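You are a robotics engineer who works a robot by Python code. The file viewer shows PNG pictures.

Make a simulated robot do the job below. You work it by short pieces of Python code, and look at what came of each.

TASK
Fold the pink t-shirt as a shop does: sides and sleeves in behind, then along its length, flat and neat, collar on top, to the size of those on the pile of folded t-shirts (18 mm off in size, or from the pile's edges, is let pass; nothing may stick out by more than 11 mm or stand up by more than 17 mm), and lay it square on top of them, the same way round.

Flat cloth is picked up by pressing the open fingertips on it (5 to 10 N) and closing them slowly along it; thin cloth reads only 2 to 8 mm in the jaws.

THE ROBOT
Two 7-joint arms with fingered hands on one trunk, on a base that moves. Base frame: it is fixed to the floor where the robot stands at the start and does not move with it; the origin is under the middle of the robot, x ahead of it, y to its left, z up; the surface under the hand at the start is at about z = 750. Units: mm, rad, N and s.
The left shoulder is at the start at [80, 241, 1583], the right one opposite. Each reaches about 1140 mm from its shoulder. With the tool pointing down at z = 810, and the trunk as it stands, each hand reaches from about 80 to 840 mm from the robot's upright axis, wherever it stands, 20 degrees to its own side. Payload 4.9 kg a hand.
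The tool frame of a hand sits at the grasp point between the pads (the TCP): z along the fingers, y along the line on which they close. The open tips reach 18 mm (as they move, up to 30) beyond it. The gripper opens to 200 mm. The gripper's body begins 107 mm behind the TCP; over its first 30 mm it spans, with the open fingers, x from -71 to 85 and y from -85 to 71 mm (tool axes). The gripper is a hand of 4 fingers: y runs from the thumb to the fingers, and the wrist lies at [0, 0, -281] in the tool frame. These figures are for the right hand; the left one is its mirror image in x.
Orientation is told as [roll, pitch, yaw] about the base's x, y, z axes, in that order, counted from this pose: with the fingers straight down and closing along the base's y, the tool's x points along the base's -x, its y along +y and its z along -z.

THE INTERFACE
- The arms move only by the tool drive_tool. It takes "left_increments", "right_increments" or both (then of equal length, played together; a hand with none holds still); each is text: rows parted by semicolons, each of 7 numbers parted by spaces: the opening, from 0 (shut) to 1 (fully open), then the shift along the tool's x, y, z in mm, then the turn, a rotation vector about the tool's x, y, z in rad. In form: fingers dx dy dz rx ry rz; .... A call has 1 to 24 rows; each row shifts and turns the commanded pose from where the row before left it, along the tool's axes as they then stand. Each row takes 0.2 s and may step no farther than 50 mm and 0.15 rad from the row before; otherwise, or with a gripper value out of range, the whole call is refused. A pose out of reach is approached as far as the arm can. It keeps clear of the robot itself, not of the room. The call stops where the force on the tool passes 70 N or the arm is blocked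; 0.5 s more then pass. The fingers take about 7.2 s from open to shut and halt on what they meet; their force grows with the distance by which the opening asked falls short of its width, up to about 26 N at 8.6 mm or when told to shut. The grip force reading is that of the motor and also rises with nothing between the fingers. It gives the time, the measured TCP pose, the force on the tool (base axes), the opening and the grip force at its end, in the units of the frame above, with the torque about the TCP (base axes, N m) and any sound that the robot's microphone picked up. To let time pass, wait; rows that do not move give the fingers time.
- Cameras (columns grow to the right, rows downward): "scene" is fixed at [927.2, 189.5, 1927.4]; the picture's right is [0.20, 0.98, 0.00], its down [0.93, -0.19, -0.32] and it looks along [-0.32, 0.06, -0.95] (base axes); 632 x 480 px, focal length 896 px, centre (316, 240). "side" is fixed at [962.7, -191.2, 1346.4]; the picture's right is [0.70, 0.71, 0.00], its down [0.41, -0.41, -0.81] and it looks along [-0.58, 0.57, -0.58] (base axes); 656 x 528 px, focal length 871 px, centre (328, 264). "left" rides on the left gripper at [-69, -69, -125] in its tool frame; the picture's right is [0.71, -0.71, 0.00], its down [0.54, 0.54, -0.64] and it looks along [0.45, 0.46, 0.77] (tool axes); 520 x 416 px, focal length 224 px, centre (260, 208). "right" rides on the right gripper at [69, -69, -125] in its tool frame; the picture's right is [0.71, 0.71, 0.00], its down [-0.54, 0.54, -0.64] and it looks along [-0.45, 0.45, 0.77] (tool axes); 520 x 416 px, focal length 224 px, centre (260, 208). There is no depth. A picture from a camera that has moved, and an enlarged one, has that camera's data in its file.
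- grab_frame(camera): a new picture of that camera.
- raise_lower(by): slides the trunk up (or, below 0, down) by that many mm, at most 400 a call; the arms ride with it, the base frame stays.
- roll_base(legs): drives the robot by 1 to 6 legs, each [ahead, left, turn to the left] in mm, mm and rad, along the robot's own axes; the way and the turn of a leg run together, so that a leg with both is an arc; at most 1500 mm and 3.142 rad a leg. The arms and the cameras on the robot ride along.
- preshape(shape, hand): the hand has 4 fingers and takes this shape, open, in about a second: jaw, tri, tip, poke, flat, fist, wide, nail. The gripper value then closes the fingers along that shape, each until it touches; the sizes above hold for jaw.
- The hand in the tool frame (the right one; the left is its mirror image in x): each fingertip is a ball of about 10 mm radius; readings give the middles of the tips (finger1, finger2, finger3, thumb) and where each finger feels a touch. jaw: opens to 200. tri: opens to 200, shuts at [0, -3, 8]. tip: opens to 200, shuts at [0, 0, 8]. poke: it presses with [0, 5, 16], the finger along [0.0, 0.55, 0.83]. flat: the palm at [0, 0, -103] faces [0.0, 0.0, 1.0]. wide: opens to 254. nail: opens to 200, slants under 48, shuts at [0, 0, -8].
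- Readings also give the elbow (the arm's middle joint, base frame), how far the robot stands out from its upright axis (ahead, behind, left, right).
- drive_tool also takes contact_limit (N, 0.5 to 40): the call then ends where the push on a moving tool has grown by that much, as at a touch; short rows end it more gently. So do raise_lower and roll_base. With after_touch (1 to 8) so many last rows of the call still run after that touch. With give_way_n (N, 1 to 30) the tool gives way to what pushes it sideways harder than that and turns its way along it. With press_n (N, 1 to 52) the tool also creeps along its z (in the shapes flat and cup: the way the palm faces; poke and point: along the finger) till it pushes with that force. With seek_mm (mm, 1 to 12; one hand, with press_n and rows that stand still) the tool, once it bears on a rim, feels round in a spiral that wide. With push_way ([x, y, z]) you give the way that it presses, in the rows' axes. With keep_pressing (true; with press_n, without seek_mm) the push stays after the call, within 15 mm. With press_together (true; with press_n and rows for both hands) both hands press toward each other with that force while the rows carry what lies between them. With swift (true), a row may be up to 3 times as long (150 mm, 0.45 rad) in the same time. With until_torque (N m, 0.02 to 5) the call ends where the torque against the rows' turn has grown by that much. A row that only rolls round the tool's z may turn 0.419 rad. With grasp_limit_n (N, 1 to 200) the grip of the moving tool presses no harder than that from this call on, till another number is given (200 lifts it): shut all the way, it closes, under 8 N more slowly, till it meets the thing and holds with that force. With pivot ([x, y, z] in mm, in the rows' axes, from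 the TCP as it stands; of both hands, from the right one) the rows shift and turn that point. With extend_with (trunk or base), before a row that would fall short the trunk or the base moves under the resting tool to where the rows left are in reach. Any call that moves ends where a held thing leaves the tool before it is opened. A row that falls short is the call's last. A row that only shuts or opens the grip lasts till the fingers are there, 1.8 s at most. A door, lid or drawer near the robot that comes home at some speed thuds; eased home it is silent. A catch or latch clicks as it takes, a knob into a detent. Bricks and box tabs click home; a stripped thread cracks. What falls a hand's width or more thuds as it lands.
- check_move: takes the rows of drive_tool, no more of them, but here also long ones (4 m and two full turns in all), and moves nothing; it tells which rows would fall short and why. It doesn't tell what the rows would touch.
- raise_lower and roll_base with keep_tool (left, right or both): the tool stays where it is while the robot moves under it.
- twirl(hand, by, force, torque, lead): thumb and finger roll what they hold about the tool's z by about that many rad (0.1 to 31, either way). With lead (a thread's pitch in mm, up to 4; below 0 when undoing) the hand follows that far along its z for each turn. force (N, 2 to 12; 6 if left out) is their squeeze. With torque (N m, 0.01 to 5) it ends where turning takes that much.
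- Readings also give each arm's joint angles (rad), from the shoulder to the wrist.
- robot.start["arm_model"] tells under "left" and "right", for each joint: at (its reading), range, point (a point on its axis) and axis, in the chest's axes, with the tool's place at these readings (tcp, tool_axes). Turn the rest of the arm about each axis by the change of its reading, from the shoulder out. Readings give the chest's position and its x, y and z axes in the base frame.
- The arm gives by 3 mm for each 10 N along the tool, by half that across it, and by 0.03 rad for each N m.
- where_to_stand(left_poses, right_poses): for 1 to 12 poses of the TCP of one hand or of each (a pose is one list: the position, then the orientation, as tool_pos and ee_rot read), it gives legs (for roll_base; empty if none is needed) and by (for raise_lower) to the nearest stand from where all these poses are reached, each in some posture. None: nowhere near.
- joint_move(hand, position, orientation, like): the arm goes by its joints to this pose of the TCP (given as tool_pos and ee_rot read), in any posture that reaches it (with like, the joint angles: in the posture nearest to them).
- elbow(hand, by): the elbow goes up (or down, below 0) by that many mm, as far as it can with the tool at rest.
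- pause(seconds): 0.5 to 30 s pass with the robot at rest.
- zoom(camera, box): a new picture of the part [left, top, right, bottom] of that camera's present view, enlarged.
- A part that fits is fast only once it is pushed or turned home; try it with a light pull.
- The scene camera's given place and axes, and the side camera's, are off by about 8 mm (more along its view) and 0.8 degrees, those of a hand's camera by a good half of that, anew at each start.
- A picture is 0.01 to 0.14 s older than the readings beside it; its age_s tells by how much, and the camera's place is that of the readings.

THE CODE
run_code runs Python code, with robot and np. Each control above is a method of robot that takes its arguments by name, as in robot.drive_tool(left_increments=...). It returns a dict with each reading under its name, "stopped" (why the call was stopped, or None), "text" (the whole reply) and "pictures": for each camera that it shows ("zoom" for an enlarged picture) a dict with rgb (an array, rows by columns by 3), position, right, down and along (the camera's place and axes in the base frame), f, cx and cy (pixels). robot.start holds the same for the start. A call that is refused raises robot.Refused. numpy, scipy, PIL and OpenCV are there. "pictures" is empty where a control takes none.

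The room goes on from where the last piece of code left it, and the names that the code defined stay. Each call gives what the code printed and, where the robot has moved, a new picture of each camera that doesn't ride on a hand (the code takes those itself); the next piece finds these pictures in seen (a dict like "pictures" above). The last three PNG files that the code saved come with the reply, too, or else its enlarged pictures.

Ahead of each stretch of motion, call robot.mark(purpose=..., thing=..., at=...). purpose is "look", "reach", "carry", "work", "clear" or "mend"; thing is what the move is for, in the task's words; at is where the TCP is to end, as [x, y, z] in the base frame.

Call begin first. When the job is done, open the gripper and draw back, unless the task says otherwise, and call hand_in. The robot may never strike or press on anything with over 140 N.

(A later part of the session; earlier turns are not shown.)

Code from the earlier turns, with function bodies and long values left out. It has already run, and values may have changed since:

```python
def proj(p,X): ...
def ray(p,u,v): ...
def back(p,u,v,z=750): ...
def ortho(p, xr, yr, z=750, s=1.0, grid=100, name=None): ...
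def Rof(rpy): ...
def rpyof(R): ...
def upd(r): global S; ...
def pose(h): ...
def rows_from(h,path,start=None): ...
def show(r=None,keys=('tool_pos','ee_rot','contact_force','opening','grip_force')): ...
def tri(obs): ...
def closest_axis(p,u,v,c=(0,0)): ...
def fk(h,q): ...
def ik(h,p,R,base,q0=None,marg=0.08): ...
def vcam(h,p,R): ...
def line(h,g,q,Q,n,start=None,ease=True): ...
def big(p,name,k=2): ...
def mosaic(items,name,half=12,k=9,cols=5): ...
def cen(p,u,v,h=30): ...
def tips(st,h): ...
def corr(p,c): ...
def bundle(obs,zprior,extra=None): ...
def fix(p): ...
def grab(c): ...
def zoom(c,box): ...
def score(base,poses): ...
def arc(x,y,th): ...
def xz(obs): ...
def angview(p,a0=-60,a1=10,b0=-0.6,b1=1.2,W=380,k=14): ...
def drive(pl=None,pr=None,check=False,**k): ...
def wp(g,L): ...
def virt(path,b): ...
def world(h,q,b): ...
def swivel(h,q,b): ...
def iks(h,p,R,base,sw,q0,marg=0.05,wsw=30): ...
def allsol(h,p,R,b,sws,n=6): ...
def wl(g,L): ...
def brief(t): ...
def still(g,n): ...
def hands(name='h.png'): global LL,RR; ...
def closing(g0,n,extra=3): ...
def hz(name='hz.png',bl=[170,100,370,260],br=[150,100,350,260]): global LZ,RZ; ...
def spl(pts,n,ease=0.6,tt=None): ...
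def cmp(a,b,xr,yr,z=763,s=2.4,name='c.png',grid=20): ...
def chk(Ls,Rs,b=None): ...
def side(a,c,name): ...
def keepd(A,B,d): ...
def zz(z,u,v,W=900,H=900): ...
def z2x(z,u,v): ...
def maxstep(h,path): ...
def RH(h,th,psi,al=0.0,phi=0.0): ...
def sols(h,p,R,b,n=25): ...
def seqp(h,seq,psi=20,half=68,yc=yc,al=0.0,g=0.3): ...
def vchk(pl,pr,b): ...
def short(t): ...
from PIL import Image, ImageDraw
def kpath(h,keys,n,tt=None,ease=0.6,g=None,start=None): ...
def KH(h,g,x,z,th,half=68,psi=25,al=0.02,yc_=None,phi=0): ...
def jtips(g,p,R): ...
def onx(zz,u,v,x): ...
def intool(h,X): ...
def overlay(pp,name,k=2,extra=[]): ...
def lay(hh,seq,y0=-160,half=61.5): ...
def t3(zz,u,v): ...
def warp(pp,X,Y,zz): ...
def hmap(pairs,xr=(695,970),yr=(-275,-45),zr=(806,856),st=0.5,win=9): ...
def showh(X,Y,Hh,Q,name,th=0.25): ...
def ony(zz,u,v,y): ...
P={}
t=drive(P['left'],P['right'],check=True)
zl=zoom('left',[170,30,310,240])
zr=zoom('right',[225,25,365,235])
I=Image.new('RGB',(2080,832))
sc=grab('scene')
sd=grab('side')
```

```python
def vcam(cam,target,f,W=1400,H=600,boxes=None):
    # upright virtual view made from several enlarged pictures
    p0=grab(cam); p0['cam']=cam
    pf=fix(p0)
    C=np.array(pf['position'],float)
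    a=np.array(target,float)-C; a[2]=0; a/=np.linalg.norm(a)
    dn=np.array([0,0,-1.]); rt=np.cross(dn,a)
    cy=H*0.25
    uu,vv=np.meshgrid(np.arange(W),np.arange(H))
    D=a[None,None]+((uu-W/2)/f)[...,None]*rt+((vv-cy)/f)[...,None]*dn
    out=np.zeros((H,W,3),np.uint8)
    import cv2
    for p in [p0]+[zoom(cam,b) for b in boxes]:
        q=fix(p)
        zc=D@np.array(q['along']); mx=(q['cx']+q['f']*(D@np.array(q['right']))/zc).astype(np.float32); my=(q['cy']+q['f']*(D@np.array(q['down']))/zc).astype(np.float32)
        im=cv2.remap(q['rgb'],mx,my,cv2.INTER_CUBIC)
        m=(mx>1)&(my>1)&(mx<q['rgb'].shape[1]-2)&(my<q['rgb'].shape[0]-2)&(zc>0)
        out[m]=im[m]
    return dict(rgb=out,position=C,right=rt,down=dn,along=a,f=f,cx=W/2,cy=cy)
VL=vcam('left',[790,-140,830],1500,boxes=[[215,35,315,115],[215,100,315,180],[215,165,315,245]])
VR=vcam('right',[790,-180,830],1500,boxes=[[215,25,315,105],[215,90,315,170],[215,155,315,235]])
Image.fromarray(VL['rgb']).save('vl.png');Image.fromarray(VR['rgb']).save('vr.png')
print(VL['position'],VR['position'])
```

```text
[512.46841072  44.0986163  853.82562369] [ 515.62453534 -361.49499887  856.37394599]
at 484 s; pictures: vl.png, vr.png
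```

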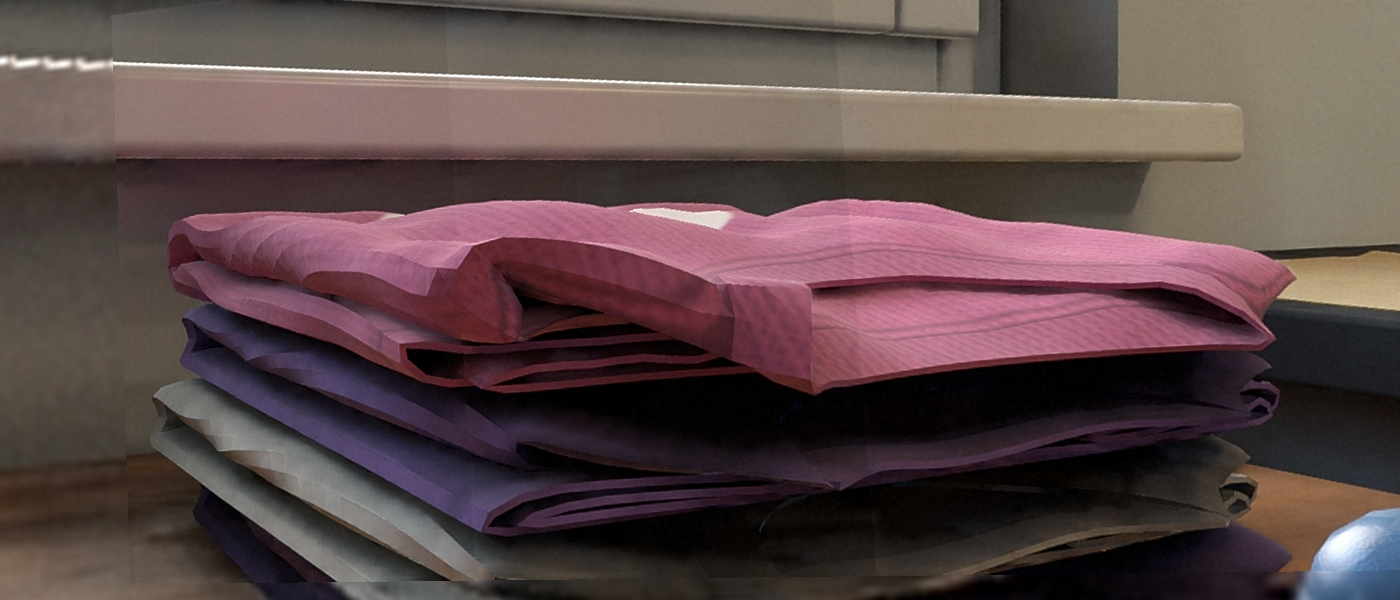

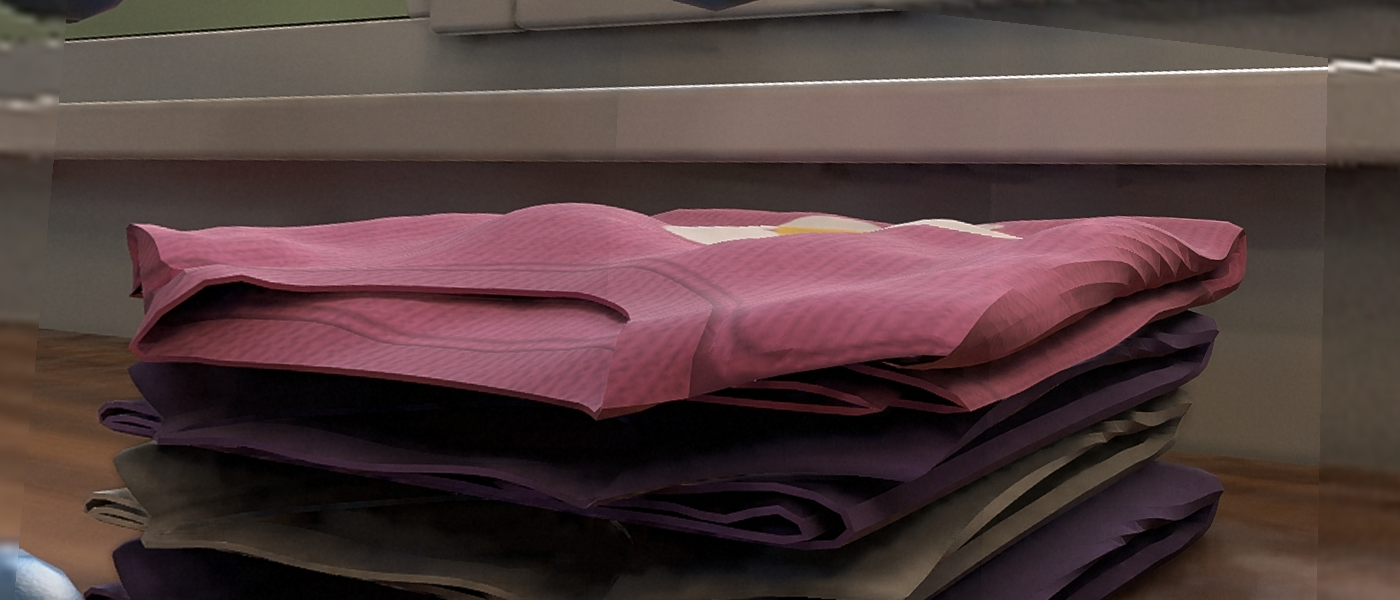

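```python
def T(a,b): return tri([(VL,*a),(VR,*b)])
print('left neck pt',T((817,392),(137,358)))
print('right neck pt',T((1272,343),(598,415)))
print('pile left neck',T((835,486),(158,440)))
print('right shoulder',T((1295,275),(985,318)))
print('left shoulder',T((495,240),(132,225)))
def hy(V,u,v,y):
    d=V['along']+(u-V['cx'])/V['f']*V['right']+(v-V['cy'])/V['f']*V['down']; return (V['position']+d*(y-V['position'][1])/d[1]).round(1)
for y in (-75,-90,-105): print('left roll',hy(VL,495,200,y),hy(VR,580,203,y))
for y in (-215,-230,-245): print('right roll',hy(VL,850,199,y),hy(VR,1120,217,y))
print(T((495,200),(580,203)),T((850,199),(1120,217)))
print('print',T((730,212),(1020,238)))
show()
```

```text
left neck pt (array([ 702.2, -104.2,  815.1]), [0.0, 0.0])
right neck pt (array([ 701.2, -219.7,  815. ]), [0.2, 0.2])
pile left neck (array([ 703.5, -109. ,  799.2]), [0.0, 0.0])
right shoulder (array([ 731.7, -270.8,  827.3]), [3.2, 3.2])
left shoulder (array([731.6, -61.7, 839.2]), [0.1, 0.1])
left roll [759.1 -75.  844.8] [881.6 -75.  840. ]
left roll [790.2 -90.  843.6] [862.4 -90.  840.9]
left roll [ 821.2 -105.   842.5] [ 843.2 -105.   841.7]
right roll [ 829.4 -215.   840.5] [ 970.8 -215.   835.8]
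right roll [ 847.7 -230.   839.7] [ 924.2 -230.   837.9]
right roll [ 866.1 -245.   839. ] [ 877.6 -245.   840. ]
(array([ 834.8, -111.6,  842. ]), [0.0, 0.0]) (array([ 869.3, -247.6,  839.6]), [0.8, 0.8])
print (array([ 887.3, -215.5,  834.2]), [0.8, 0.8])
t 484.2 stopped None base [15.8, -177.5, 0.014] chest [20.0, -175.9, 1263.0]
left tool_pos=[617.9, -75.6, 841.2] ee_rot=[-1.412, 0.805, 1.506] contact_force=[3.0, -1.9, 0.2] opening=90.8 grip_force=0.0
right tool_pos=[617.5, -245.4, 841.2] ee_rot=[-1.424, -0.799, 1.646] contact_force=[-4.5, 1.4, -0.3] opening=91.8 grip_force=0.0
at 484 s; pictures: none, as the robot has not moved
```

Request:
hand_in()

```text
Handed in.
```

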